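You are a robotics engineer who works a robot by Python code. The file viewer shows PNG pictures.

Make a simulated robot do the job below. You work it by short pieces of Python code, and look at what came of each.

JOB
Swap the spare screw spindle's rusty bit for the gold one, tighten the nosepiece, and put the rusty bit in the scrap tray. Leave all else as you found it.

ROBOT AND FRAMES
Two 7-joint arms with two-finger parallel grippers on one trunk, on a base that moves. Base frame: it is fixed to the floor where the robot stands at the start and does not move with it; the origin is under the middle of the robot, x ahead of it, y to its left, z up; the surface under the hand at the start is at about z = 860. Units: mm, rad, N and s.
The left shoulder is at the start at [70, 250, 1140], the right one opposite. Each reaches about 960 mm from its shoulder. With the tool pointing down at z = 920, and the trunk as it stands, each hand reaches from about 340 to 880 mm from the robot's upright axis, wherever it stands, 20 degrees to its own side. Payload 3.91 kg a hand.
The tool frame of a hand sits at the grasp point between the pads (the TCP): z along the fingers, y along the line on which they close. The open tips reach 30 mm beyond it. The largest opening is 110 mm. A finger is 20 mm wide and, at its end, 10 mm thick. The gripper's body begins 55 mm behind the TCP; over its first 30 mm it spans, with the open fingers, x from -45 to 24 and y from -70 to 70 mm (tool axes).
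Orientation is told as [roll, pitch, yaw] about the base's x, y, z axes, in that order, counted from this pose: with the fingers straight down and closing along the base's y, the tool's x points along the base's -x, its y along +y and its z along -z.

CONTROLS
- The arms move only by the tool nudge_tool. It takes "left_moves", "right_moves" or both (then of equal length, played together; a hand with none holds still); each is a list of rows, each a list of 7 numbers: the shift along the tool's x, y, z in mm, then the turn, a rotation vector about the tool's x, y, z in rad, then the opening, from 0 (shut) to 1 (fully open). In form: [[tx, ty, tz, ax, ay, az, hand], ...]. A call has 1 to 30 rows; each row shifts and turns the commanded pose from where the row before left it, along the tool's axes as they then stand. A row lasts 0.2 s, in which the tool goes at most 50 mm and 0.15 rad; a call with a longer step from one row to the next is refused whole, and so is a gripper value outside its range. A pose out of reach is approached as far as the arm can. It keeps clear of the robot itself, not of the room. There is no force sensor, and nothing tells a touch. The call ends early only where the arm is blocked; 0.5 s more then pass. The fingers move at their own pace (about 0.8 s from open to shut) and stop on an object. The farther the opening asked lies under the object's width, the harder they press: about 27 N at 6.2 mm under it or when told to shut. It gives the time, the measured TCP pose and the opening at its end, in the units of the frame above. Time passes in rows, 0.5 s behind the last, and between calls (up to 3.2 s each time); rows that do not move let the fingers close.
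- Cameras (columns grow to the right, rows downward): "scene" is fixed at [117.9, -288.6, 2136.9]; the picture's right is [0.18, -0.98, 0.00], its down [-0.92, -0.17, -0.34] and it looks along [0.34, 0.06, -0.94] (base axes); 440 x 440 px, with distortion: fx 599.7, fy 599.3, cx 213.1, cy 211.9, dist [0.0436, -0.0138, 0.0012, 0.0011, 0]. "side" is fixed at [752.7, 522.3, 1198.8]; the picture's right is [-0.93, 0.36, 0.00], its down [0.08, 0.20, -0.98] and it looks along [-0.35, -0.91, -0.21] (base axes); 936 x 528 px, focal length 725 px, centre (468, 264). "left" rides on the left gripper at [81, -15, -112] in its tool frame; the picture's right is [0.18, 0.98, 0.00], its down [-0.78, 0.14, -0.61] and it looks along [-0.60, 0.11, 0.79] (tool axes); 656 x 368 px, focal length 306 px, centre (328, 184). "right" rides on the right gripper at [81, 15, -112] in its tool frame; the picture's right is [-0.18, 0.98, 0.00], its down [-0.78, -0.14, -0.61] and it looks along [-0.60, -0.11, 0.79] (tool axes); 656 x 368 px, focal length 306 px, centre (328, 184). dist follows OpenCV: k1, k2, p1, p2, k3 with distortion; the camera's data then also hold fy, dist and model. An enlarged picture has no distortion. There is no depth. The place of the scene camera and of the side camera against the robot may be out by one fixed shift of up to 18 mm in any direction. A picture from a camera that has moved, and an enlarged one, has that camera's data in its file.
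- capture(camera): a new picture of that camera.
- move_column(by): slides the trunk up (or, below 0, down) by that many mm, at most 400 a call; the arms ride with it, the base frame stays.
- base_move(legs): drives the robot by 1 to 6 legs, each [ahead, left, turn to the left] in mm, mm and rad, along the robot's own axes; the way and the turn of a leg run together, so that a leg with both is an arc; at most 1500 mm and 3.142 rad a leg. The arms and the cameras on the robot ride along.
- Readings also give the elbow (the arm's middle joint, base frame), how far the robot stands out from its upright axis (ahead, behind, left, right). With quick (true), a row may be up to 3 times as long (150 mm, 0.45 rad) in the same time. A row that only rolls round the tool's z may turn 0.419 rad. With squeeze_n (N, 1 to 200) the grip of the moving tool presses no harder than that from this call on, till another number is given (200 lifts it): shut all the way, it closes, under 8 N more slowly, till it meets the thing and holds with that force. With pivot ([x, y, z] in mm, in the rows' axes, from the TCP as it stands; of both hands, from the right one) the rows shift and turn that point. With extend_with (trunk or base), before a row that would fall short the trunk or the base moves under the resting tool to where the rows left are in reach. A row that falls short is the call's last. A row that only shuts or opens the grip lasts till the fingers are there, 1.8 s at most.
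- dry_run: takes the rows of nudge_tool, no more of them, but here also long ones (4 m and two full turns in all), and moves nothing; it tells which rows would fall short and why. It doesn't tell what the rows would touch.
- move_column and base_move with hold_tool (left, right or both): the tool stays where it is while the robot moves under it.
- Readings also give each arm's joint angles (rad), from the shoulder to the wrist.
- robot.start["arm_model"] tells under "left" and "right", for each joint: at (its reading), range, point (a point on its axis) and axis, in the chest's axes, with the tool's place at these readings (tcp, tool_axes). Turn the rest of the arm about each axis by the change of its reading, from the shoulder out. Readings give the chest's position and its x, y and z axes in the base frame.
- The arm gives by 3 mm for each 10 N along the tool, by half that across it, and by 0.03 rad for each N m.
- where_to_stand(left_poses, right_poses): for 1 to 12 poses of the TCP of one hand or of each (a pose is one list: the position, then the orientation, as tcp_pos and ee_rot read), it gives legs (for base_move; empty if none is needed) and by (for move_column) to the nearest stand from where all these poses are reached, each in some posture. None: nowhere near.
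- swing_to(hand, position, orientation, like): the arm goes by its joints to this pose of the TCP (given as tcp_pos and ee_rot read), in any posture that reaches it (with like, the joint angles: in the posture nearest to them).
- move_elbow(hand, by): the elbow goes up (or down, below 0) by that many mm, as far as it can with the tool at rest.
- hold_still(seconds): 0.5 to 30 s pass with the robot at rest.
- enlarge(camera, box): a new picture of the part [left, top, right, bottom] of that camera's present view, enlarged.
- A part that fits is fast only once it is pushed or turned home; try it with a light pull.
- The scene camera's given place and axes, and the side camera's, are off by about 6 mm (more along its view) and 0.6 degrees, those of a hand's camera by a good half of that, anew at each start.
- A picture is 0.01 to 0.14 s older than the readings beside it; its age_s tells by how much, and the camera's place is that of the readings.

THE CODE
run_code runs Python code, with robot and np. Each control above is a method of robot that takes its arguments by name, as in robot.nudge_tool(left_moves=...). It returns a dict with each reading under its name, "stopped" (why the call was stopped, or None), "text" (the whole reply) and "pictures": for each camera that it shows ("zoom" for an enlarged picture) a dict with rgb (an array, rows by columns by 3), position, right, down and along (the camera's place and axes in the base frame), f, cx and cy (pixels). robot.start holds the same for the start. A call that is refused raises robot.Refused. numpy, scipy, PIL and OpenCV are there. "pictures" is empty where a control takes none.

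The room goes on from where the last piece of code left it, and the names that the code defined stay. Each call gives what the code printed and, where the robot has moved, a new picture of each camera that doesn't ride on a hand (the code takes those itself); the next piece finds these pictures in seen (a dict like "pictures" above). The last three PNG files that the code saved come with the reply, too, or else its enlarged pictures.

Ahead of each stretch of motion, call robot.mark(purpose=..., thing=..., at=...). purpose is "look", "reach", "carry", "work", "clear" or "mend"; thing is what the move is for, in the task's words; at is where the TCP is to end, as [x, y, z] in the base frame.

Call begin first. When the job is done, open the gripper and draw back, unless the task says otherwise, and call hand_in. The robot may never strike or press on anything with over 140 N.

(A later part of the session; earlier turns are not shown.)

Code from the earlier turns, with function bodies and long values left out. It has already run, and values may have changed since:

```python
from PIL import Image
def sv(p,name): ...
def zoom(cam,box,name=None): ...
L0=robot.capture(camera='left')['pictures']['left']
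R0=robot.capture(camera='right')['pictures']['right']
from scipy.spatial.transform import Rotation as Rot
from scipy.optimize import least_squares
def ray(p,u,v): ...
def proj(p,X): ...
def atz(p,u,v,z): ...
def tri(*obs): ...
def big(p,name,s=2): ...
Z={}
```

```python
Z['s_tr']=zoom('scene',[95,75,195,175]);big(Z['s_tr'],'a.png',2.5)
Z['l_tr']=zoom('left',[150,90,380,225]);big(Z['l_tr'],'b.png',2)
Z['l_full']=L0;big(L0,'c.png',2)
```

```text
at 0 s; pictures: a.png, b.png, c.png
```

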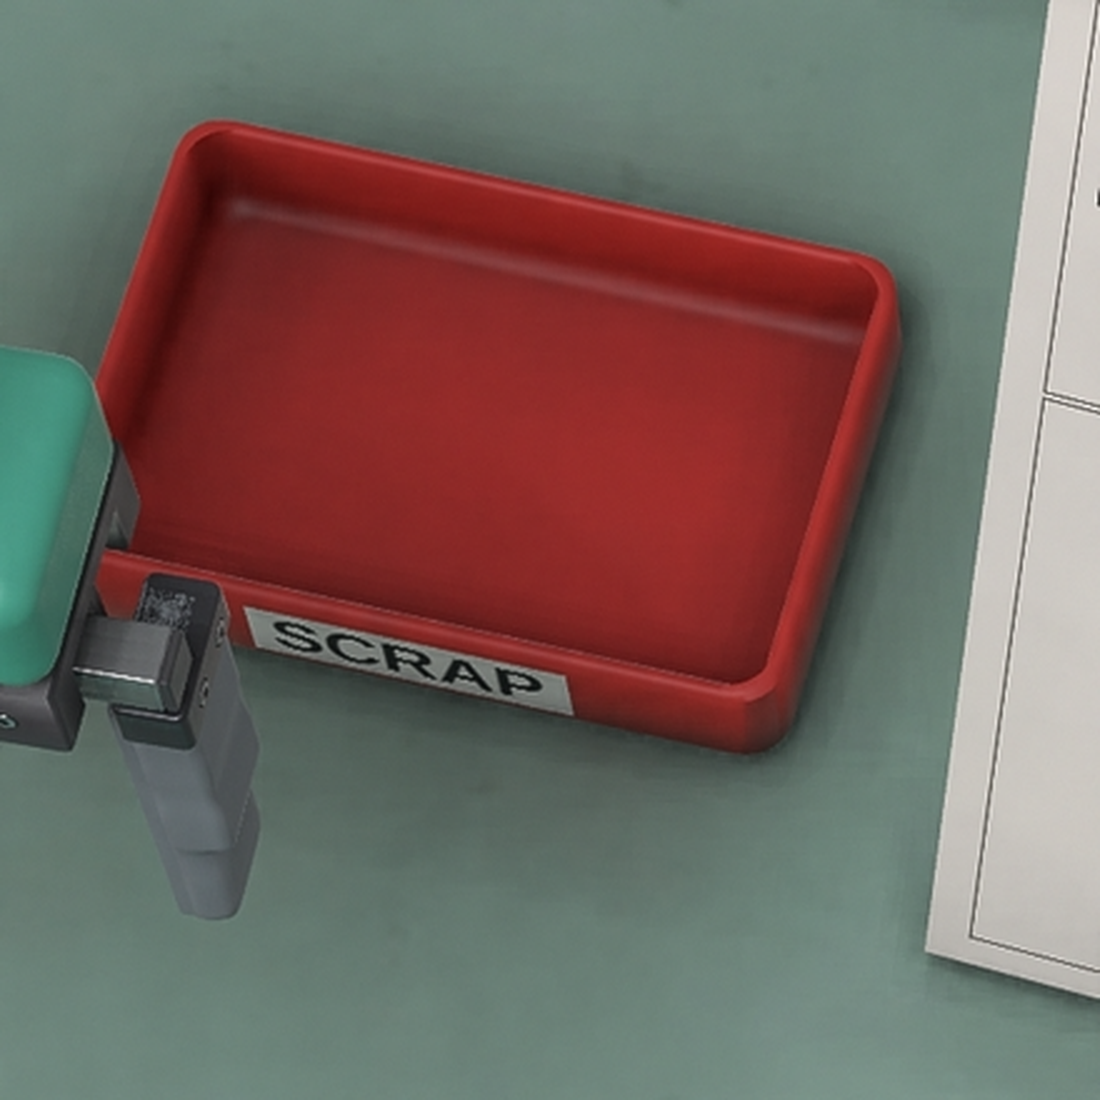

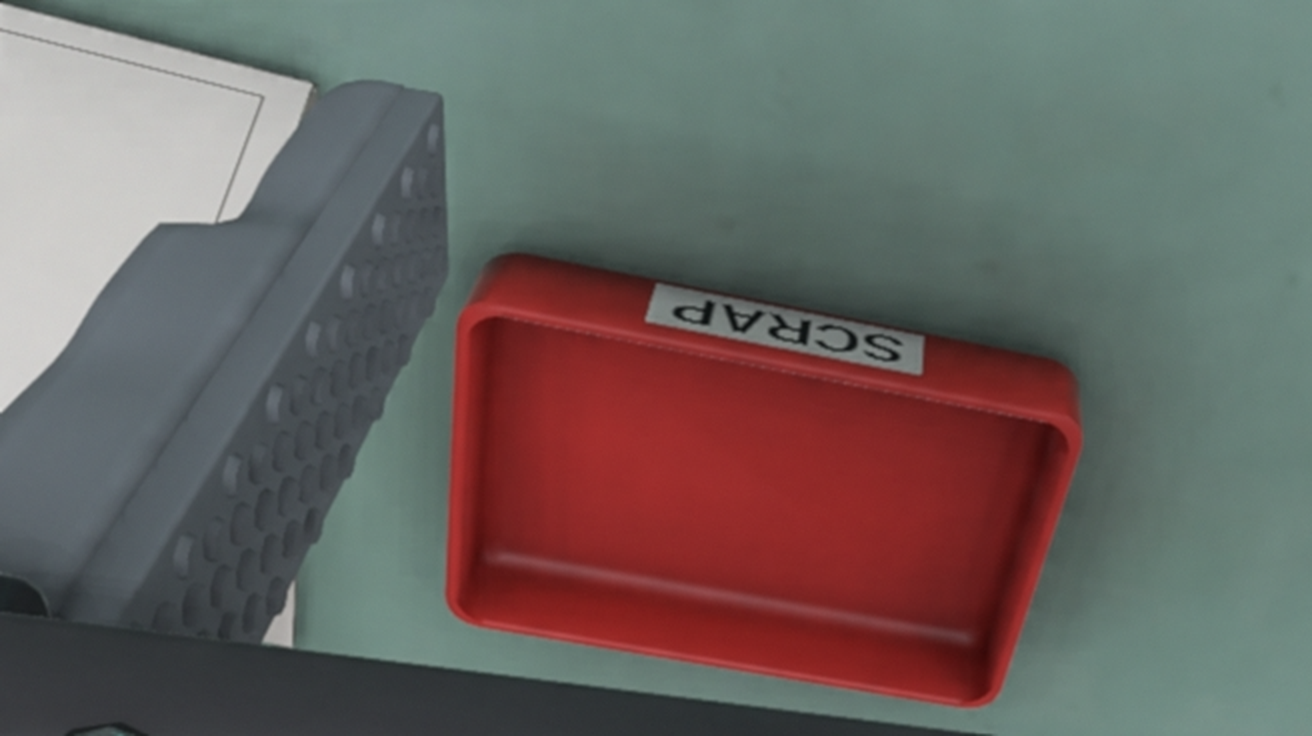

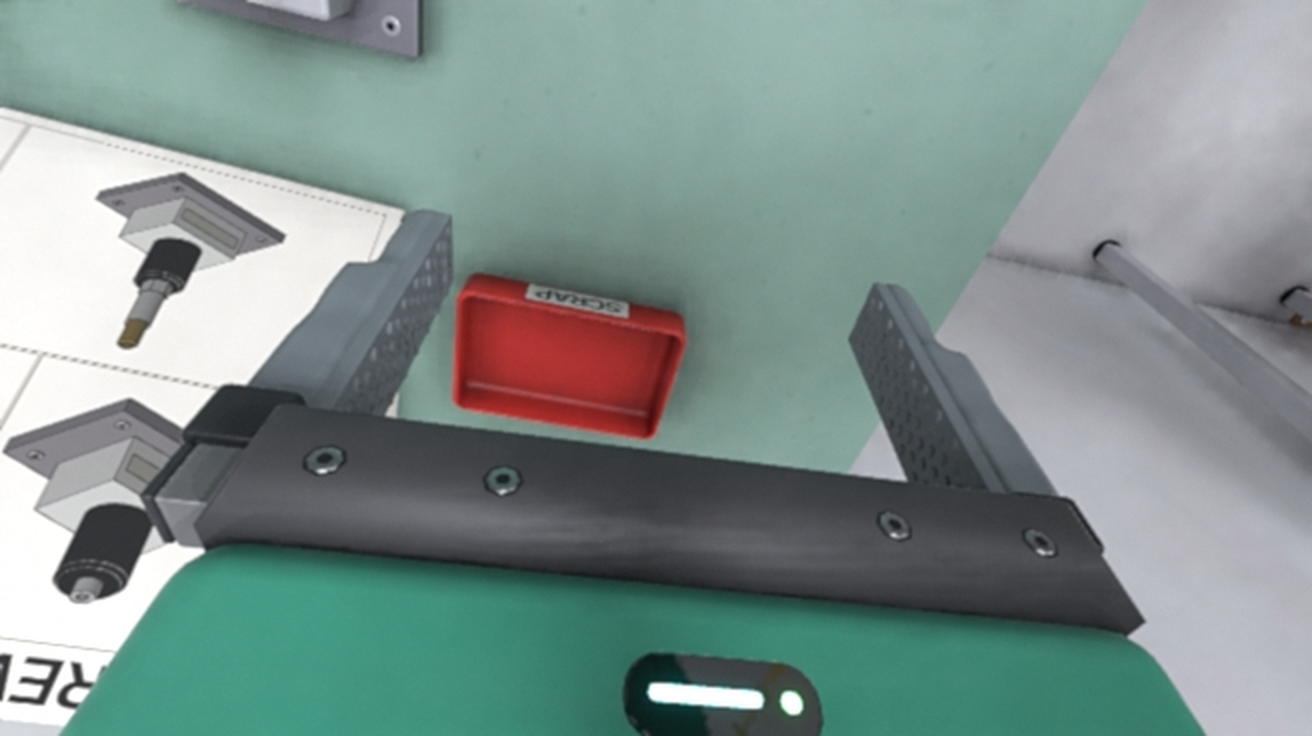

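```python
Z['l_f1']=zoom('left',[170,95,280,157]);Z['l_f2']=zoom('left',[385,130,495,192])
Z['r_f1']=zoom('right',[165,130,275,192]);Z['r_f2']=zoom('right',[385,92,495,154])
Image.fromarray(np.vstack([np.hstack([Z['l_f1']['rgb'],Z['l_f2']['rgb']]),np.hstack([Z['r_f1']['rgb'],Z['r_f2']['rgb']])])).save('a.png')
Z['r_card']=zoom('right',[275,160,435,250]);big(Z['r_card'],'b.png',2)
Z['s_card']=zoom('scene',[275,130,375,230]);big(Z['s_card'],'c.png',2.5)
```

```text
at 0 s; pictures: a.png, b.png, c.png
```

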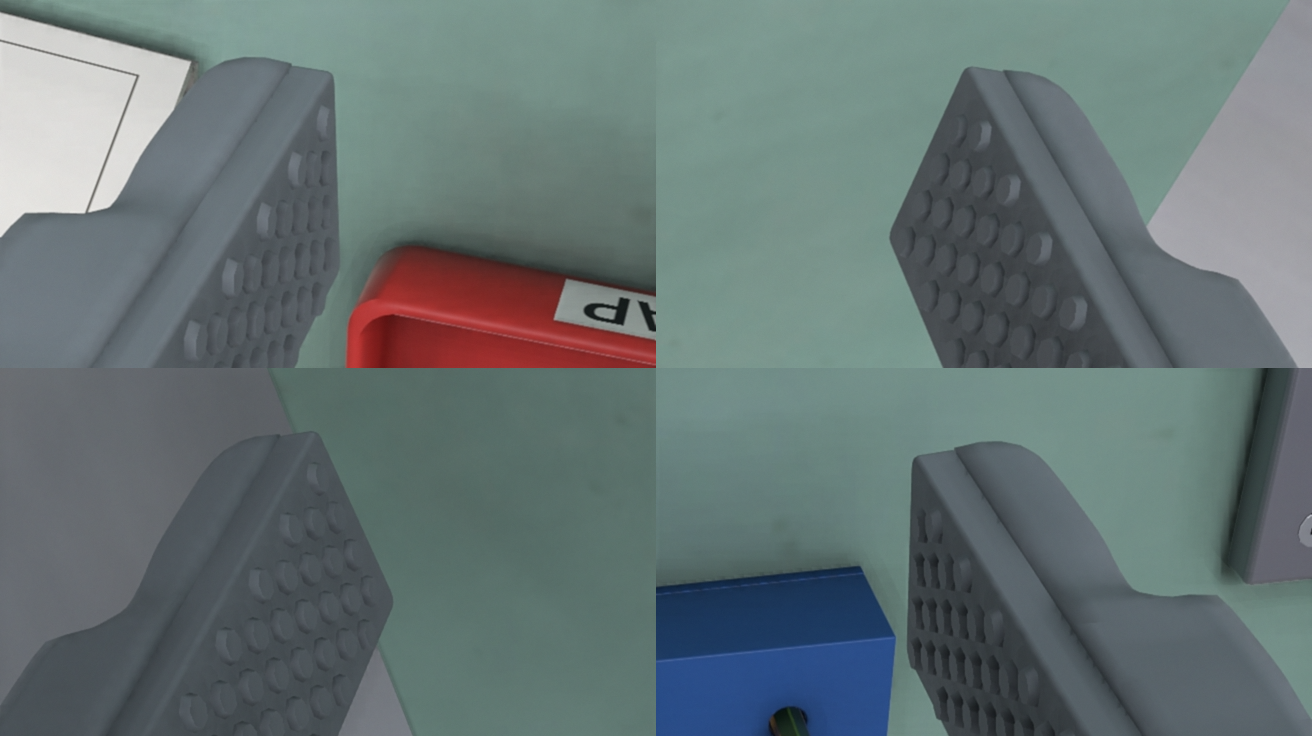

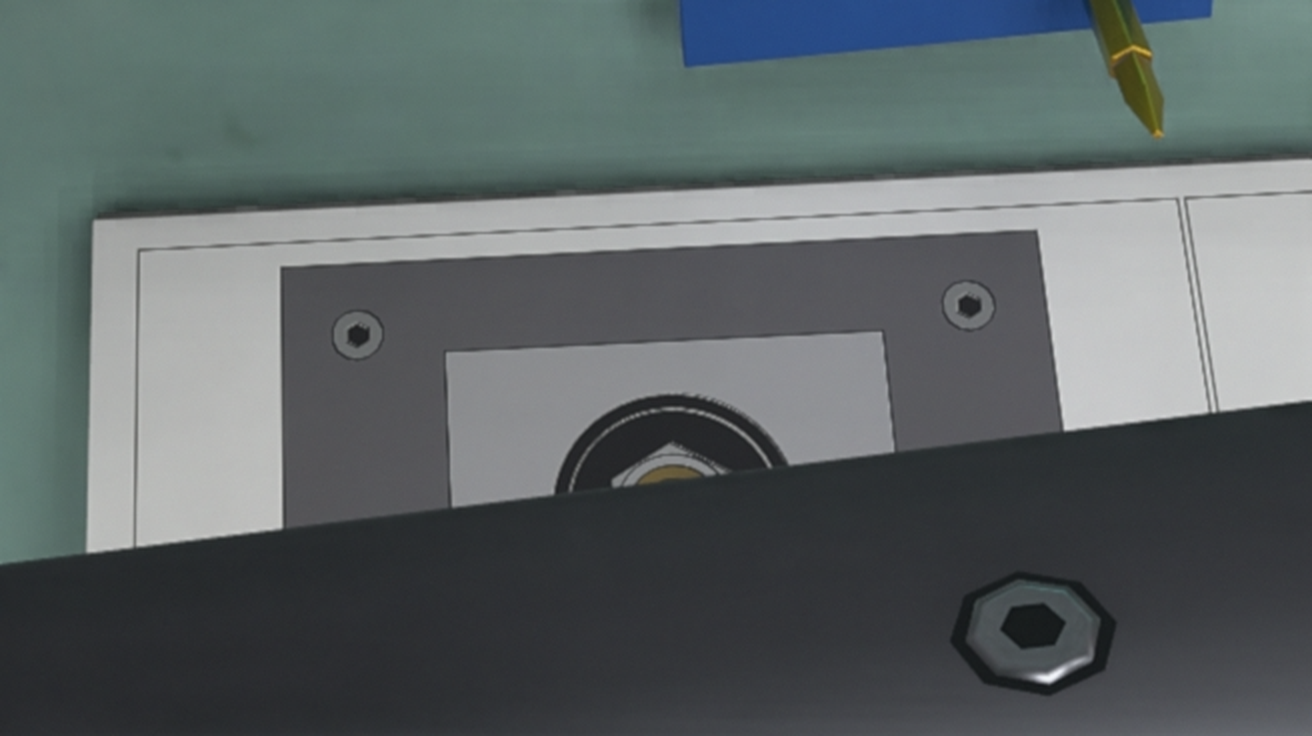

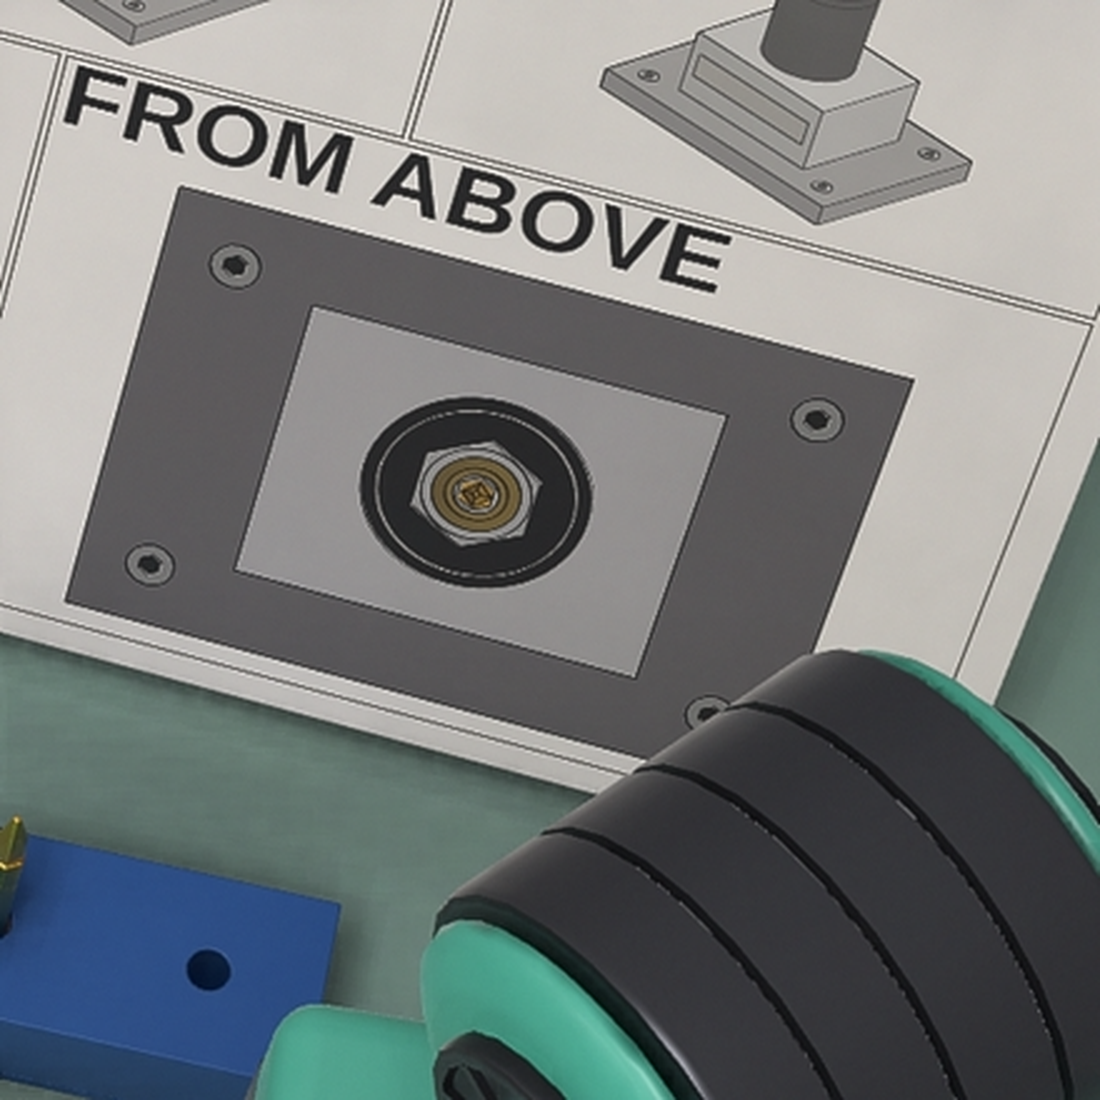

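```python
R00=np.diag([-1.,1,-1])
def Rof(e): return Rot.from_euler('xyz',e).as_matrix()@R00
def Eof(R): return Rot.from_matrix(R@R00).as_euler('xyz')
def pose(r,h): return np.array(r[h+'_tcp_pos'],float),Rof(r[h+'_ee_rot'])
S0=robot.start
OBS=[]  # (cam, pic, name, u, v, sigma_px)
TOBS=[] # (cam, pic, (p,R,opening), (sx,sy), u, v, sigma)
def add(cam,pic,s,d,sig=1.5):
    for k,(u,v) in d.items(): OBS.append((cam,pic,k,u/s,v/s,sig/s))
add('scene',Z['s_sp'],2.5,dict(FL=(270.5,257),FR=(942.5,409.5),NL=(153,668),NR=(836.5,825.5),nose=(504.5,157.5)))
add('side',Z['d_pl'],1.5,dict(FR=(345,248),FL=(523,597.5),NL=(1091,520)))
add('side',Z['d_top'],1.5,dict(nose=(689,69)))
add('right',Z['r_sp'],2,dict(NR=(681,189.5),FR=(622.5,428),NL=(1111,140)))
add('right',Z['r_bit'],2,dict(gtip=(899,610),h2=(513,412.5),hNR=(353,313),hNL=(977,251),hFL=(959,478),hFR=(367,534),hNLb=(923,142),h1=(813,383)),2)
add('left',Z['l_sp'],2,dict(FL=(981,121)),2)
add('scene',Z['s_bit'],2.5,dict(gtip=(392,214),h2=(651,419),h1=(354.5,353),hFL=(230,197),hFR=(830,330),hNL=(176,442),hNLb=(158,517)),2)
add('side',Z['d_bit'],1.5,dict(gtip=(677,77),hFR=(488,342),hNR=(759,319),hFL=(565,540),hNL=(861,511),hNLb=(867,744),h1=(689,470)),2)
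add('scene',Z['s_w1'],2.5,dict(jF=(882,491),jN=(879,642),jNi=(711,644),jFi=(714,495)),3)
add('side',Z['d_w'],1.5,dict(jF=(241,108),jN=(415,49),jNi=(560,137),jFi=(383,198)),4)
add('scene',Z['s_tr'],2.5,dict(cBL=(972,937),lab1=(244,606),lab2=(566,675),lab3=(575,716)),2)
add('left',Z['l_tr'],2,dict(cBL=(263,97),lab1=(921,375),lab2=(645,321),lab3=(656,283)),2)
add('scene',Z['s_card'],2.5,dict(cs1=(150,564),cs2=(709,715),cw1=(235,569),cw2=(636,678),cp1=(66,601)),2)
add('right',Z['r_card'],2,dict(cs1=(969,305),cs2=(358,335),cw1=(883,331),cw2=(445,351),cp1=(1037,230)),2)
add('side',Z['d_bit'],1.5,dict(cs1=(44,532),cs2=(47,286),cp1=(105,652)),3)
def addt(cam,pic,s,r,h,d,sig=2):
    p,R=pose(r,h)
    for k,(u,v) in d.items(): TOBS.append((cam,pic,(p,R,r[h+'_opening']),k,u/s,v/s,sig/s))
addt('left',Z['l_f1'],1,S0,'left',{(1,-1):(333,72),(-1,-1):(340,268)},3)
addt('left',Z['l_f2'],1,S0,'left',{(1,1):(968-656,66),(-1,1):(889-656,237)},3)
addt('right',Z['r_f1'],1,S0,'right',{(1,-1):(317,431-368),(-1,-1):(394,603-368)},3)
addt('right',Z['r_f2'],1,S0,'right',{(1,1):(913-656,457-368),(-1,1):(908-656,662-368)},3)
addt('side',Z['d_fing'],1.5,S0,'left',{(-1,-1):(391,563),(1,-1):(562,554)},3)
CAMS=['scene','side','left','right']
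def corr(cam,pic,c):
    M=np.array([pic['right'],pic['down'],pic['along']],float).T
    U,_,Vt=np.linalg.svd(M);M=U@Vt
    M2=M@Rot.from_rotvec(c[3:]).as_matrix()
    q=dict(pic);q['position']=np.array(pic['position'])+M@c[:3]
    q['right'],q['down'],q['along']=M2.T
    return q
CAL={c:np.zeros(6) for c in CAMS};PT={};FG=np.array([10.,0.5,30.])
def C(cam,pic): return corr(cam,pic,CAL[cam])
EXTRA=[]
def solve(verbose=True):
    global FG
    names=sorted({o[2] for o in OBS})
    for n in names:
        if n not in PT:
            ob=[(C(o[0],o[1]),o[3],o[4]) for o in OBS if o[2]==n]
            PT[n]=tri(*ob)[0] if len(ob)>1 else atz(*ob[0],870)
    x0=np.concatenate([CAL[c] for c in CAMS]+[FG,np.zeros(3)]+[PT[n] for n in names])
    def res(x,lab=False):
        cal={c:x[6*i:6*i+6] for i,c in enumerate(CAMS)};fg=x[24:27];sh=x[27:30]
        P={n:x[30+3*i:33+3*i] for i,n in enumerate(names)}
        cache={};out=[];L=[]
        def cp(cam,pic):
            if id(pic) not in cache: cache[id(pic)]=corr(cam,pic,cal[cam])
            return cache[id(pic)]
        for cam,pic,n,u,v,s in OBS:
            q=cp(cam,pic);d=np.linalg.norm(P[n]-q['position'])
            s2=np.hypot(s,(0.25 if cam in('left','right') else 0.05)*q['f']/d)
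            e=(proj(q,P[n])-[u,v]);out+=list(e/s2);L.append((cam,n,e*d/q['f']))
        for cam,pic,(p,R,op),(sx,sy),u,v,s in TOBS:
            X=p+R@np.array([sx*fg[0],sy*(op/2+fg[1]),fg[2]])
            q=cp(cam,pic);d=np.linalg.norm(X-q['position'])
            s2=np.hypot(s,0.25*q['f']/d)
            e=(proj(q,X)-[u,v]);out+=list(e/s2);L.append((cam,(sx,sy),e*d/q['f']))
        for c in CAMS:
            if c in('scene','side'):
                pic=S0['pictures'][c];M=np.array([pic['right'],pic['down'],pic['along']])
                out+=list((cal[c][:3]-M@sh)/[4,4,7])+list(cal[c][3:]/0.007)
            else: out+=list(cal[c][:3]/[2,2,3.5])+list(cal[c][3:]/0.004)
        out+=list(sh/9)+list((fg-[10,0.5,30])/[1,0.7,0.7])
        for f in EXTRA: out+=list(f(P))
        return L if lab else np.array(out)
    s=least_squares(res,x0,x_scale='jac',loss='soft_l1',f_scale=2)
    x=s.x
    for i,c in enumerate(CAMS): CAL[c]=x[6*i:6*i+6]
    FG=x[24:27]
    cov=np.linalg.pinv(s.jac.T@s.jac);sd=np.sqrt(np.diag(cov))
    for i,n in enumerate(names): PT[n]=x[30+3*i:33+3*i]
    print('cost',s.cost,len(s.fun),'FG',FG,'shift',x[27:30])
    for c in CAMS: print(c,CAL[c][:3],np.degrees(CAL[c][3:]))
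    if verbose:
        for i,n in enumerate(names): print(n,PT[n],sd[30+3*i:33+3*i])
    for l in res(x,True):
        if np.linalg.norm(l[2])>0.6: print('res',l)
EXTRA.append(lambda P:[(P[a][2]-P['FL'][2])/0.1 for a in('FR','NL','NR')])
EXTRA.append(lambda P:list((P['nose'][:2]-(P['FL']+P['FR']+P['NL']+P['NR'])[:2]/4)/0.3))
EXTRA.append(lambda P:[(P[a][2]-P['h1'][2])/0.1 for a in('h2','hFL','hFR','hNL','hNR')])
solve()
```

```text
cost 14.383641093056713 188 FG [ 9.7   0.53 29.95] shift [  0.27   5.44 -11.95]
scene [-7.26  2.05 22.64] [ 0.14 -0.04  0.08]
side [ 2.61 12.06  2.27] [ 0.11  0.4  -0.37]
left [-2.24 -0.21 -1.35] [-0.11 -0.1   0.07]
right [ 4.44 -1.34 -2.64] [-0.18  0.13 -0.2 ]
FL [575.7  -95.19 871.81] [0.55 0.73 1.09]
FR [ 569.01 -206.64  871.8 ] [0.63 0.64 1.09]
NL [503.88 -90.96 871.8 ] [0.51 0.77 1.09]
NR [ 497.27 -202.36  871.81] [0.57 0.63 1.09]
cBL [ 687.59 -108.44  869.02] [1.08 0.83 1.98]
cp1 [ 663.92 -335.55  874.77] [0.95 0.69 1.26]
cs1 [ 669.5  -350.68  887.32] [0.97 0.69 1.25]
cs2 [ 656.6 -465.4  887.3] [1.13 0.78 1.38]
cw1 [ 669.73 -367.42  891.08] [1.37 0.69 2.04]
cw2 [ 660.53 -449.51  890.71] [1.55 0.79 2.24]
gtip [ 585.68 -329.45  948.96] [0.77 0.54 1.08]
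h1 [ 585.66 -329.48  892.81] [0.8  0.58 1.18]
h2 [ 583.1  -373.33  892.81] [0.87 0.59 1.19]
hFL [ 606.63 -307.96  892.8 ] [0.8  0.59 1.18]
hFR [ 601.37 -397.22  892.81] [0.92 0.62 1.19]
hNL [ 567.33 -305.88  892.8 ] [0.75 0.56 1.18]
hNLb [ 567.34 -305.74  859.45] [0.78 0.59 1.25]
hNR [ 562.06 -394.63  892.81] [0.87 0.62 1.19]
jF [480.07 -31.13 880.23] [0.6  0.93 1.14]
jFi [475.24  -7.4  880.54] [0.61 0.97 1.14]
jN [457.44 -35.91 880.84] [0.61 0.93 1.15]
jNi [452.78 -12.15 881.06] [0.62 0.97 1.15]
lab1 [730.36  55.1  880.52] [2.44 1.19 4.26]
lab2 [725.78 -15.17 881.8 ] [1.6  0.9  2.78]
lab3 [725.33 -15.3  864.01] [1.66 0.94 2.96]
nose [ 536.52 -148.88 1035.38] [0.48 0.7  0.83]
res ('right', (-1, 1), array([ 0.02, -0.88]))
at 0 s; pictures: none, as the robot has not moved
```

```python
AX=PT['nose'][:2].copy()
def at_axis(q,u,v,ax=None):
    ax=AX if ax is None else ax
    o,d=ray(q,u,v);t=((ax-o[:2])@d[:2])/(d[:2]@d[:2]);X=o+t*d
    lat=np.cross(d[:2]/np.linalg.norm(d[:2]),X[:2]-ax) if False else (d[0]*(X[1]-ax[1])-d[1]*(X[0]-ax[0]))/np.linalg.norm(d[:2])
    return X,lat
q=C('side',Z['d_top'])
for n,(u,v) in dict(brassL=(622,91),brassR=(757,91),steelL=(608,272),steelR=(773,270),blkL=(546,650),blkR=(841,648),blk2L=(522,680),blk2R=(864,676),holeL=(654,69),holeR=(724,69)).items():
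    print(n,*at_axis(q,u/1.5,v/1.5))
# hex corners
qs=C('scene',Z['s_sp']);qr=C('right',Z['r_sp'])
def hexfit(obs,x0):
    def res(x):
        out=[]
        for q,s,k,top,u,v in obs:
            a=x[0]+k*np.pi/3
            X=[x[4]+x[1]*np.cos(a),x[5]+x[1]*np.sin(a),x[2] if top else x[3]]
            out+=list(proj(q,X)*s-[u,v])
        return out+[(x[4]-AX[0])*3,(x[5]-AX[1])*3]
    s=least_squares(res,list(x0)+list(AX));print(np.degrees(s.x[0]),s.x[1:],s.fun);return s.x
for k in range(6):
    a=np.radians(k*60-10);X=[AX[0]+12.7*np.cos(a),AX[1]+12.7*np.sin(a),972]
    print(k,proj(q,X)*1.5,proj(qs,X)*2.5,proj(qr,X)*2)
qw=C('scene',Z['s_w1']);qw2=C('scene',Z['s_w2'])
for n,(u,v) in dict(jF=(882,491),jN=(879,642),jNi=(711,644),jFi=(714,495),throat=(677,570),top=(760,408),bot=(735,737),hF1=(0,337),hF2=(300,402),hN1=(0,492),hN2=(300,570)).items(): print(n,atz(qw,u/2.5,v/2.5,880.5))
for n,(u,v) in dict(ring=(243,446),hF1=(500,449),hF2=(800,521),hF3=(1100,592),hN1=(500,588),hN2=(800,667),hN3=(1100,745)).items(): print(n,atz(qw2,u/2.5,v/2.5,880.5))
for n,(u,v) in dict(a=(385,306),b=(458,320),c=(266,678),d=(340,695)).items(): print('rest1',n,atz(qw,u/2.5,v/2.5,873))
for n,(u,v) in dict(a=(703,378),b=(775,393),c=(575,743),d=(648,760)).items(): print('rest2',n,atz(qw2,u/2.5,v/2.5,873))
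qd=C('side',Z['d_w'])
print('jaw bottom',at_axis(qd,415/1.5,119/1.5,PT['jN'][:2]))
print('rest bottom',atz(qd,438/1.5,708/1.5,859.7)); X=atz(qd,438/1.5,708/1.5,859.7); print(at_axis(qd,440/1.5,578/1.5,X[:2]))
print('spine',atz(qd,652/1.5,672/1.5,859.7),atz(qd,745/1.5,790/1.5,859.7))
print('22',tri((qw,335/2.5,531/2.5),(qd,775/1.5,420/1.5)),tri((qw,444/2.5,553/2.5),(qd,701/1.5,339/1.5)))
print('E',tri((qw,141/2.5,460/2.5),(qd,897/1.5,592/1.5)))
```

```text
brassL [ 544.6  -151.34 1032.65] 8.440341426939373
brassR [ 528.5  -146.22 1032.53] -8.451535169950938
steelL [ 546.49 -151.89 1009.31] 10.409138962975245
steelR [ 526.68 -145.59 1009.37] -10.377147787143635
blkL [ 554.56 -154.09  959.69] 18.775286275808867
blkR [ 518.66 -142.67  959.43] -18.914160054402878
blk2L [ 557.57 -154.86  955.79] 21.87707146633986
blk2R [ 515.9  -141.61  955.69] -21.86088012124193
holeL [ 540.74 -150.19 1035.42] 4.419644251400949
holeR [ 532.4  -147.54 1035.36] -4.332289636255296
0 [593.44 559.69] [554.53 240.83] [1069.11  505.82]
1 [654.22 582.36] [470.11 254.45] [1131.54  481.6 ]
2 [754.43 577.12] [439.09 329.58] [1163.96  431.4 ]
3 [791.07 549.52] [492.88 391.4 ] [1131.5   405.36]
4 [729.75 527.69] [577.81 377.61] [1066.62  431.52]
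5 [632.3  532.62] [608.43 302.16] [1036.68  481.72]
jF [480.09 -31.24 880.5 ]
jN [457.71 -35.94 880.5 ]
jNi [453.13 -12.14 880.5 ]
jFi [475.19  -7.36 880.5 ]
throat [463.15  -4.72 880.5 ]
top [489.33 -10.89 880.5 ]
bot [440.16 -18.75 880.5 ]
hF1 [480.39 100.95 880.5 ]
hF2 [478.4   55.32 880.5 ]
hN1 [457.34  94.82 880.5 ]
hN2 [453.52  49.01 880.5 ]
ring [478.95 209.3  880.5 ]
hF1 [485.15 172.05 880.5 ]
hF2 [482.1  125.78 880.5 ]
hF3 [479.21  79.83 880.5 ]
hN1 [464.37 166.13 880.5 ]
hN2 [460.36 119.85 880.5 ]
hN3 [456.52  73.92 880.5 ]
rest1 a [497.23  48.71 873.  ]
rest1 b [497.01  37.61 873.  ]
rest1 c [438.75  51.82 873.  ]
rest1 d [438.15  40.63 873.  ]
rest2 a [503.42 148.3  873.  ]
rest2 b [503.02 137.18 873.  ]
rest2 c [445.35 151.5  873.  ]
rest2 d [444.71 140.32 873.  ]
jaw bottom (array([457.08, -35.72, 872.76]), np.float64(-0.410831718065389))
rest bottom [496.78  48.1  859.7 ]
(array([496.95,  48.01, 873.  ]), np.float64(0.19486302027642408))
spine [475.14  49.77 859.7 ] [476.8   70.13 859.7 ]
22 (array([460.26,  45.44, 880.43]), [0.09151196653614775, 0.09151196653611664]) (array([459.49,  29.23, 880.52]), [0.23954072334028512, 0.23954072334045906])
E (array([465.59,  75.98, 880.45]), [0.1345728643109184, 0.13457286431093837])
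at 0 s; pictures: none, as the robot has not moved
```

```python
hx=hexfit([(q,1.5,0,1,596,553),(q,1.5,1,1,665,572),(q,1.5,2,1,762,566),(q,1.5,3,1,788,536),
 (q,1.5,0,0,597,659),(q,1.5,1,0,666,678),(q,1.5,2,0,764,671),(q,1.5,3,0,790,640),
 (qs,2.5,2,1,442,340),(qs,2.5,3,1,502,391),(qs,2.5,4,1,584,367),(qs,2.5,5,1,606,291),(qs,2.5,3,0,506,422),(qs,2.5,4,0,587,401),
 (qr,2,4,1,1066,440),(qr,2,3,1,1130,408),(qr,2,3,0,1086,384),(qr,2,4,0,1022,414),(qr,2,5,0,1001,462)],[0,12.7,973,960])
qt=C('scene',Z['s_tr'])
for u,v in[(195,115),(895,262),(765,705)]: print('tray',atz(qt,u/2.5,v/2.5,885))
ql=C('left',Z['l_tr'])
for u,v in[(460,305),(1085,420),(995,712),(445,620)]: print('tray',atz(ql,u/2,v/2,887))
sc=C('scene',S0['pictures']['scene']);sd=C('side',S0['pictures']['side'])
print('card top',tri((sc,194,39),(sd,65,187)),tri((sc,406,91),(sd,150,155)))
for u,v in[(0,275),(378,364),(413,113),(55,39)]: print('table',atz(sc,u,v,859.7))
```

```text
-3.3260947248226143 [  12.64  973.31  959.41  536.49 -148.87] [ 0.06  0.05  0.64  1.2   1.05 -1.33  0.41  0.47  0.14 -1.22  0.46  1.03 -0.53 -1.03 -1.28  0.17 -0.99 -4.36  0.03 -0.13  0.52  1.02 -0.48 -0.79
  0.3   0.96  0.91 -0.68 -1.21 -0.51 -1.06  0.42 -1.39 -2.03  1.38 -1.66  0.95 -1.23 -0.08  0.02]
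tray [841.96  91.73 885.  ]
tray [832.94 -63.78 885.  ]
tray [724.75 -58.04 885.  ]
tray [725.63 -59.19 887.  ]
tray [732.31  98.21 887.  ]
tray [839.88  93.81 887.  ]
tray [831.23 -65.36 887.  ]
card top (array([ 833.49, -113.32, 1124.24]), [0.5486078677766387, 0.5486078677766254]) (array([ 786.28, -530.15, 1123.52]), [0.9091428041307311, 0.9091428041305186])
table [356.84 226.33 859.7 ]
table [ 314.13 -583.87  859.7 ]
table [ 907.22 -617.14  859.7 ]
table [960.77 271.04 859.7 ]
at 0 s; pictures: none, as the robot has not moved
```

```python
from scipy.spatial.transform import Slerp
def Ryaw(deg): return Rof([0,0,np.radians(deg)])
CMD={h:[*pose(S0,h),1.0] for h in('left','right')}
YAW={'left':0.0,'right':0.17}
def rows_from(p,R,poses):
    rows=[]
    for p2,R2,g in poses:
        rows.append([*(R.T@(np.array(p2)-p)),*Rot.from_matrix(R.T@R2).as_rotvec(),float(np.clip(g,0,1))]);p,R=np.array(p2,float),R2
    return [[float(v) for v in r] for r in rows]
def plan(start,wps,v=42,w=0.14,blend=40,ease=True,n=None):
    """start/wps: (x,y,z,yawdeg,grip); rounded corners, eased ends"""
    P=np.array([start]+list(wps),float);W=np.array([1,1,1,np.radians(1)*v/w,0])
    pts=[P[0]]
    for i in range(1,len(P)-1):
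        a=np.linalg.norm((P[i]-P[i-1])*W);b=np.linalg.norm((P[i+1]-P[i])*W)
        A=P[i]+(P[i-1]-P[i])*min(blend/a,0.5);B=P[i]+(P[i+1]-P[i])*min(blend/b,0.5)
        for t in np.linspace(0,1,12): pts.append((1-t)**2*A+2*t*(1-t)*P[i]+t*t*B)
    pts.append(P[-1]);pts=np.array(pts);D=np.diff(pts,axis=0)*W
    s=np.r_[0,np.cumsum(np.maximum(np.linalg.norm(D[:,:3],axis=1),abs(D[:,3]))+1e-9)]
    for N in ([n] if n else range(1,200)):
        k=np.arange(N)+0.5
        sp=np.minimum(1,np.minimum(k+0.3,N-k)/2.0) if ease else np.ones(N)
        sp=sp/sp.sum()*s[-1]
        if sp.max()<=v: break
    ss=np.cumsum(sp)
    return np.array([np.interp(ss,s,pts[:,j]) for j in range(5)]).T
def cur(h): return [*CMD[h][0],YAW[h],CMD[h][2]]
def toposes(T): return [(t[:3],Ryaw(t[3]),t[4]) for t in T]
LAST=S0
def report(r,hs=('left','right')):
    for h in hs:
        p,R=pose(r,h)
        print(h,'tcp',p,'rot',np.degrees(r[h+'_ee_rot']),'open',r[h+'_opening'],'| err',p-CMD[h][0],np.degrees(Rot.from_matrix(R@CMD[h][1].T).as_rotvec()),'\n   j',np.array(r[h+'_joint angles']),'elbow',r[h+'_elbow'])
    print('t',r['time_s'],'stopped',r['stopped'])
def run(left=None,right=None,quiet=False,**kw):
    global LAST
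    T={h:list(t) for h,t in(('left',left),('right',right)) if t is not None}
    N=max(len(t) for t in T.values())
    for h in T: T[h]+= [T[h][-1]]*(N-len(T[h]))
    for i in range(0,N,30):
        a={h+'_moves':rows_from(CMD[h][0],CMD[h][1],toposes(T[h][i:i+30])) for h in T}
        r=robot.nudge_tool(**a,**kw);LAST=r
        for h in T:
            t=T[h][i:i+30][-1];CMD[h]=[np.array(t[:3],float),Ryaw(t[3]),float(t[4])];YAW[h]=float(t[3])
        if r['stopped']: print(r['text']);break
    if not quiet: report(r,T.keys())
    return r
def dry(h,wps):
    r=robot.dry_run(**{h+'_moves':rows_from(CMD[h][0],CMD[h][1],toposes(np.array(wps,float)))});print(r['text']);return r
G=np.array([471.6,105]);
def hp(ang,L=121): return AX+L*np.array([np.cos(np.radians(ang)),np.sin(np.radians(ang))])
dry('left',[[*G,940,86.6,.45],[*G,896,86.6,.45],[*G,986,86.6,0],[*hp(101.7),986,101.7,0],[*hp(150),986,150,0],[*hp(170),986,170,0]])
dry('left',[[*G,940,-93.4,.45],[*G,896,-93.4,.45],[*G,986,-93.4,0],[*hp(101.7),986,101.7-180,0],[*hp(150),986,-30,0]])
dry('right',[[*AX,1090,-90,.45],[*AX,1090,-180,.45],[*AX,1008,-260,.45],[*AX,1008,-100,.45],[*AX,1008,50,.45],[*AX,1110,50,.45]])
```

```text
every row is in reach
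left hand would fall short: row 1, 2, 3, 4 (row 1: joint 7 at its end (1 is at the shoulder); short by 46.0 mm and 0.349 rad; another posture of the arm reaches the last pose; with extend_with the robot looks for a place from which the rows are in reach)
every row is in reach
at 0 s; pictures: scene, side
```

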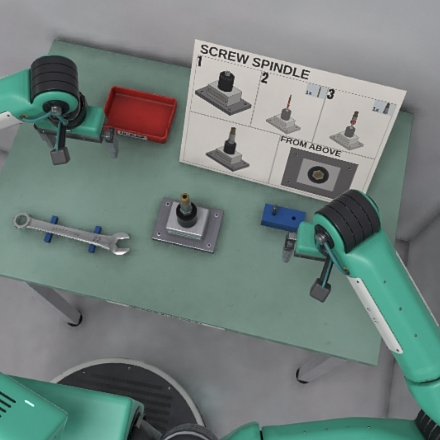

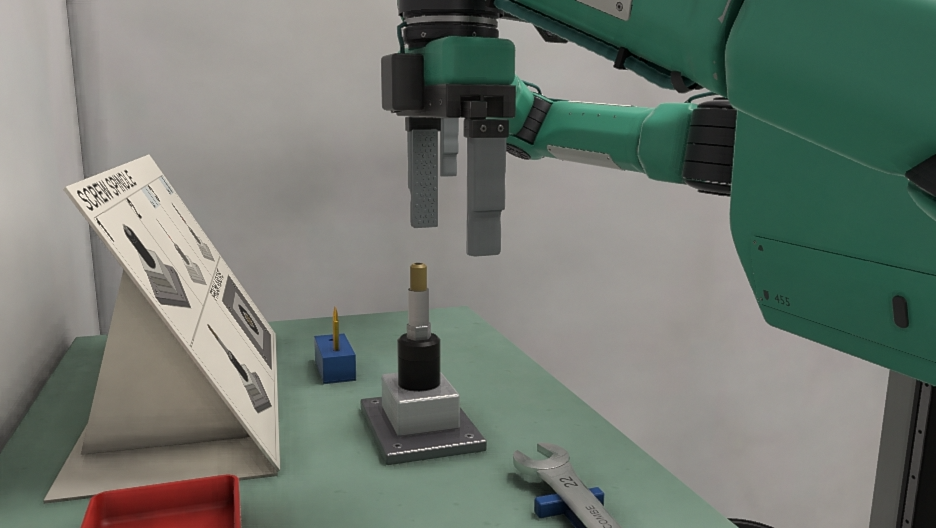

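```python
robot.mark(purpose='reach',thing='wrench',at=[471.6,105,896])
T=plan(cur('left'),[[*G,985,86.6,.42],[*G,930,86.6,.42]])
print(len(T))
r=run(left=T)
A1=r
Z['l1']=robot.capture(camera='left')['pictures']['left'];big(Z['l1'],'a.png',2)
Z['d1']=zoom('side',[520,380,780,528]);big(Z['d1'],'b.png',1.5)
Z['s1']=zoom('scene',[20,180,120,280]);big(Z['s1'],'c.png',2)
```

```text
14
left tcp [471.7 106.9 932.3] rot [ 0.    0.29 86.46] open 46.6 | err [0.1 1.9 2.3] [-0.29  0.02 -0.14] 
   j [ 1.57  0.64 -1.6   2.09 -1.59  1.54 -0.18] elbow [401.7, 472.0, 1133.4]
t 4.0 stopped None
at 4 s; pictures: scene, side, a.png, b.png, c.png
```

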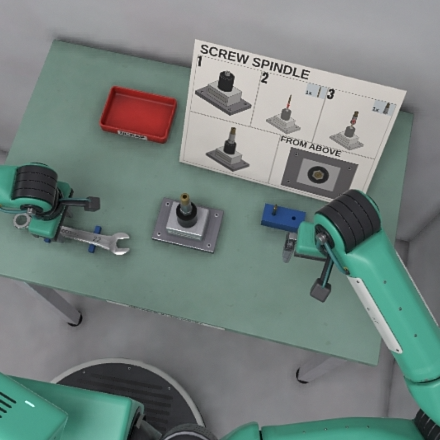

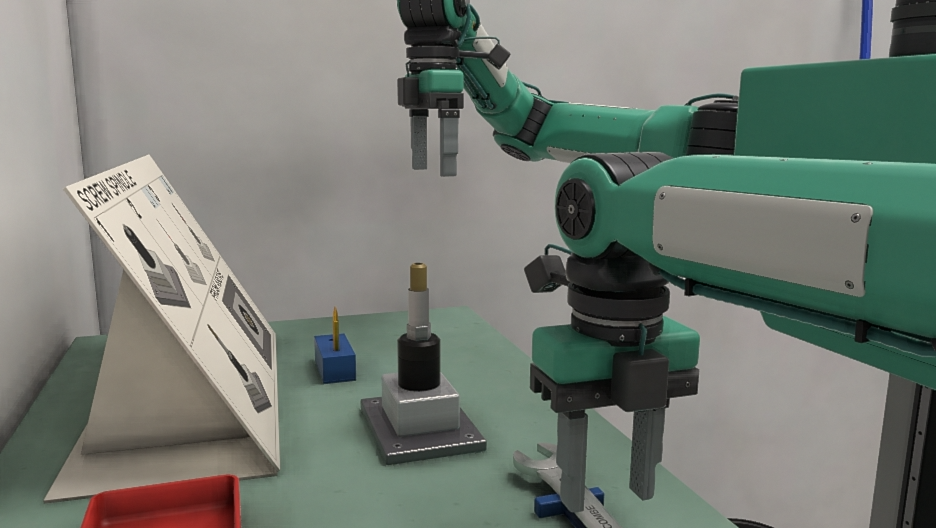

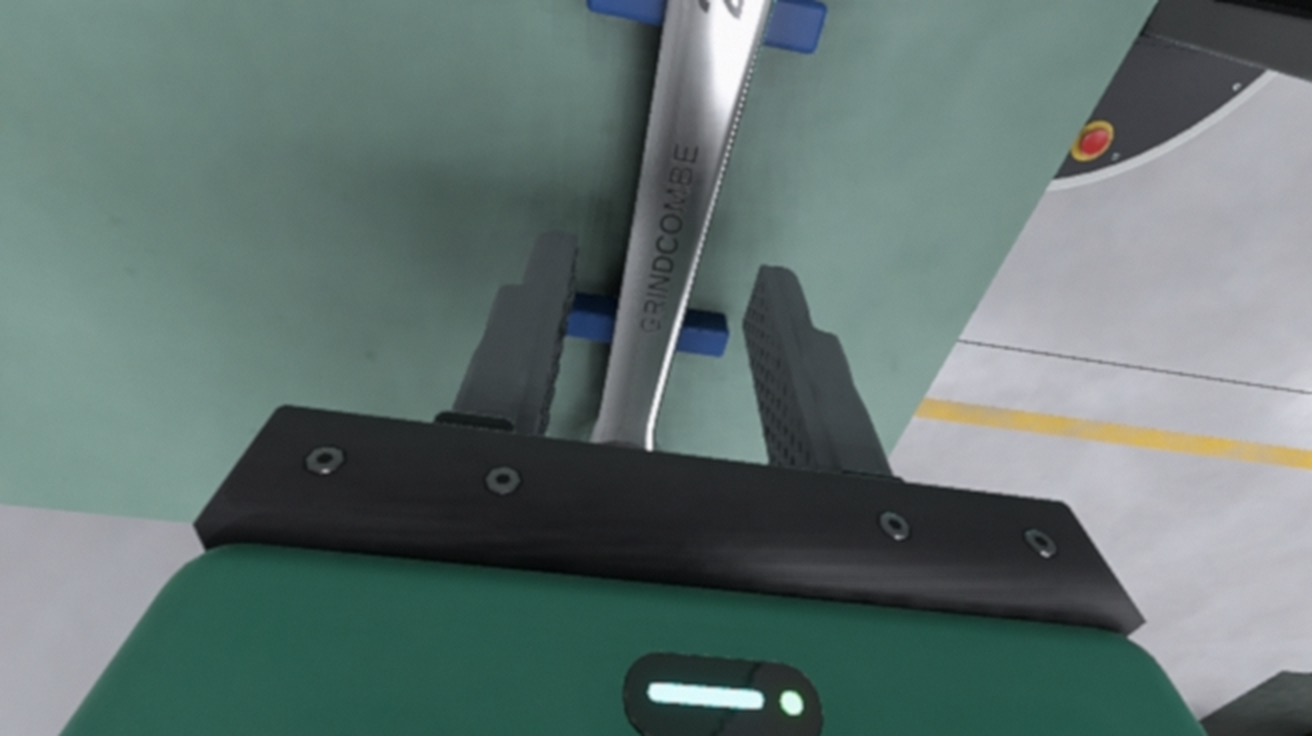

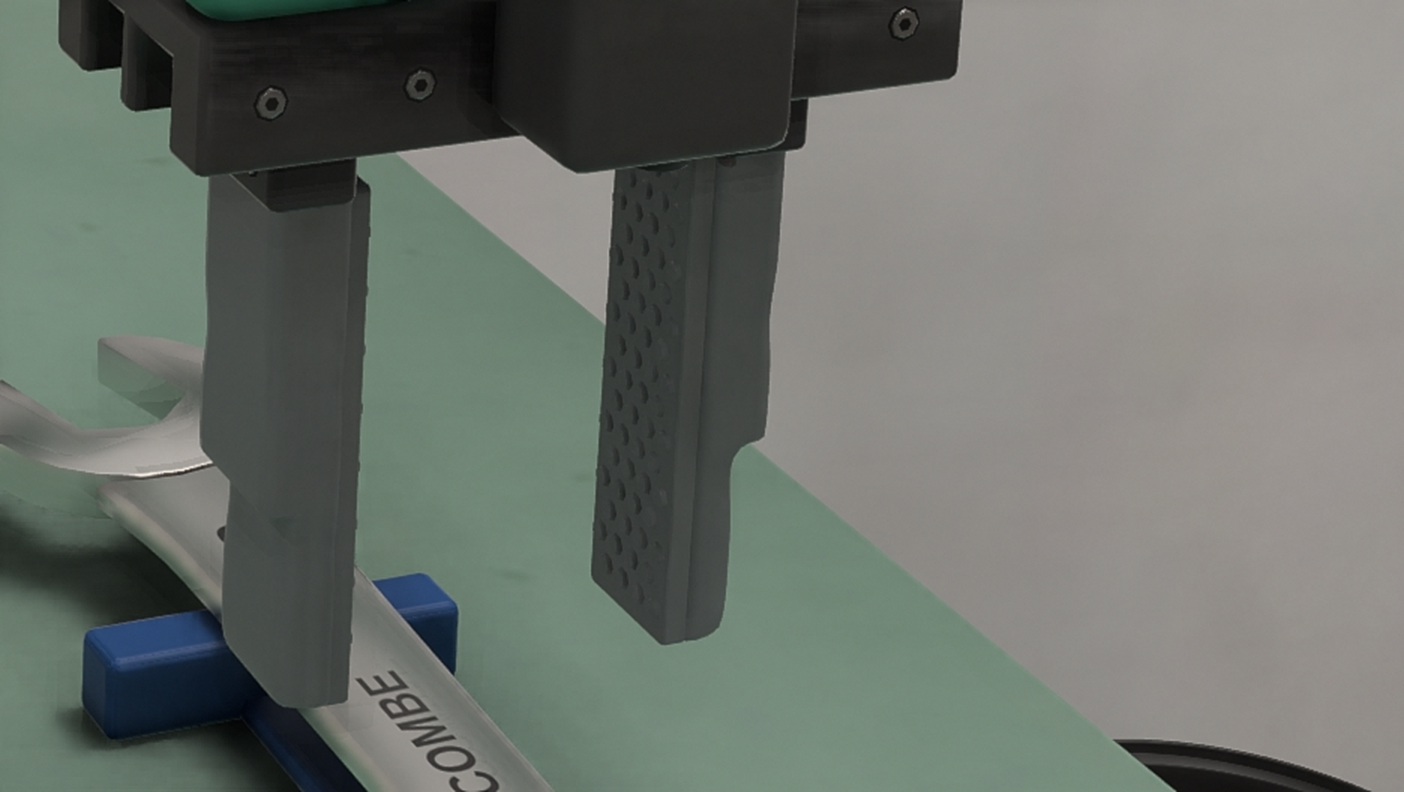

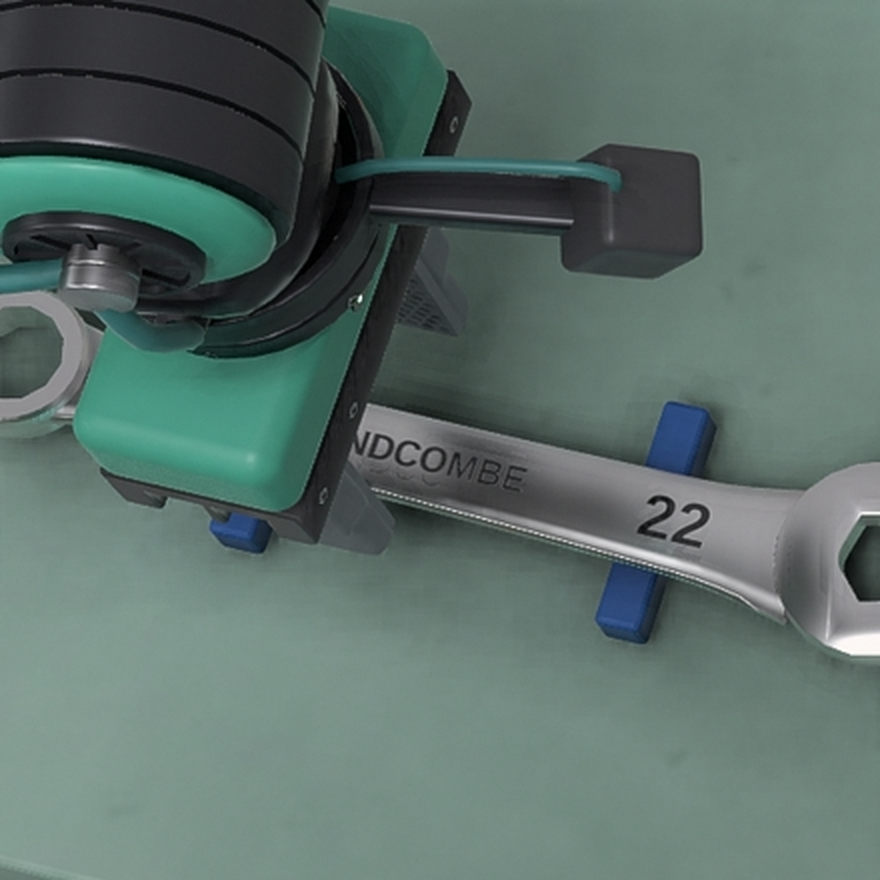

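```python
rr=robot.capture(camera='left');print(rr.keys());print(rr['text'])
pl=rr['pictures']['left'];print(pl['position'],Z['l1']['position'])
p,R=pose(A1,'left');print(p+R@np.array([81,-15,-112]))
p,R=pose(S0,'left');print(R.T@(L0['position']-p));p,R=pose(S0,'right');print(R.T@(R0['position']-p))
p,R=pose(A1,'left')
for sx,sy in[(1,1),(-1,1),(-1,-1),(1,-1)]:
    X=p+R@np.array([sx*FG[0],sy*(46.6/2+FG[1]),FG[2]]);print(sx,sy,proj(C('side',Z['d1']),X)*1.5,proj(C('scene',Z['s1']),X)*2,proj(C('left',Z['l1']),X)*2)
Z['l1z']=zoom('left',[260,0,420,230]);big(Z['l1z'],'a.png',2)
Z['d1r']=zoom('side',[380,70,500,185]);big(Z['d1r'],'b.png',1.5)
```

```text
dict_keys(['stopped', 'text', 'taken', 'pictures'])
taken
[ 482.4   23.4 1045. ] [ 482.4   23.4 1045. ]
[ 481.7    25.69 1044.7 ]
[  80.71  -14.49 -112.63]
[  79.95   12.53 -113.49]
1 1 [592.05 585.23] [391.94 520.05] [762.74 271.9 ]
-1 1 [664.35 654.66] [315.52 502.  ] [743.34 331.2 ]
-1 -1 [353.75 710.35] [378.98 321.4 ] [575.92 305.85]
1 -1 [289.85 637.21] [454.53 338.99] [583.36 242.68]
at 4 s; pictures: a.png, b.png
```

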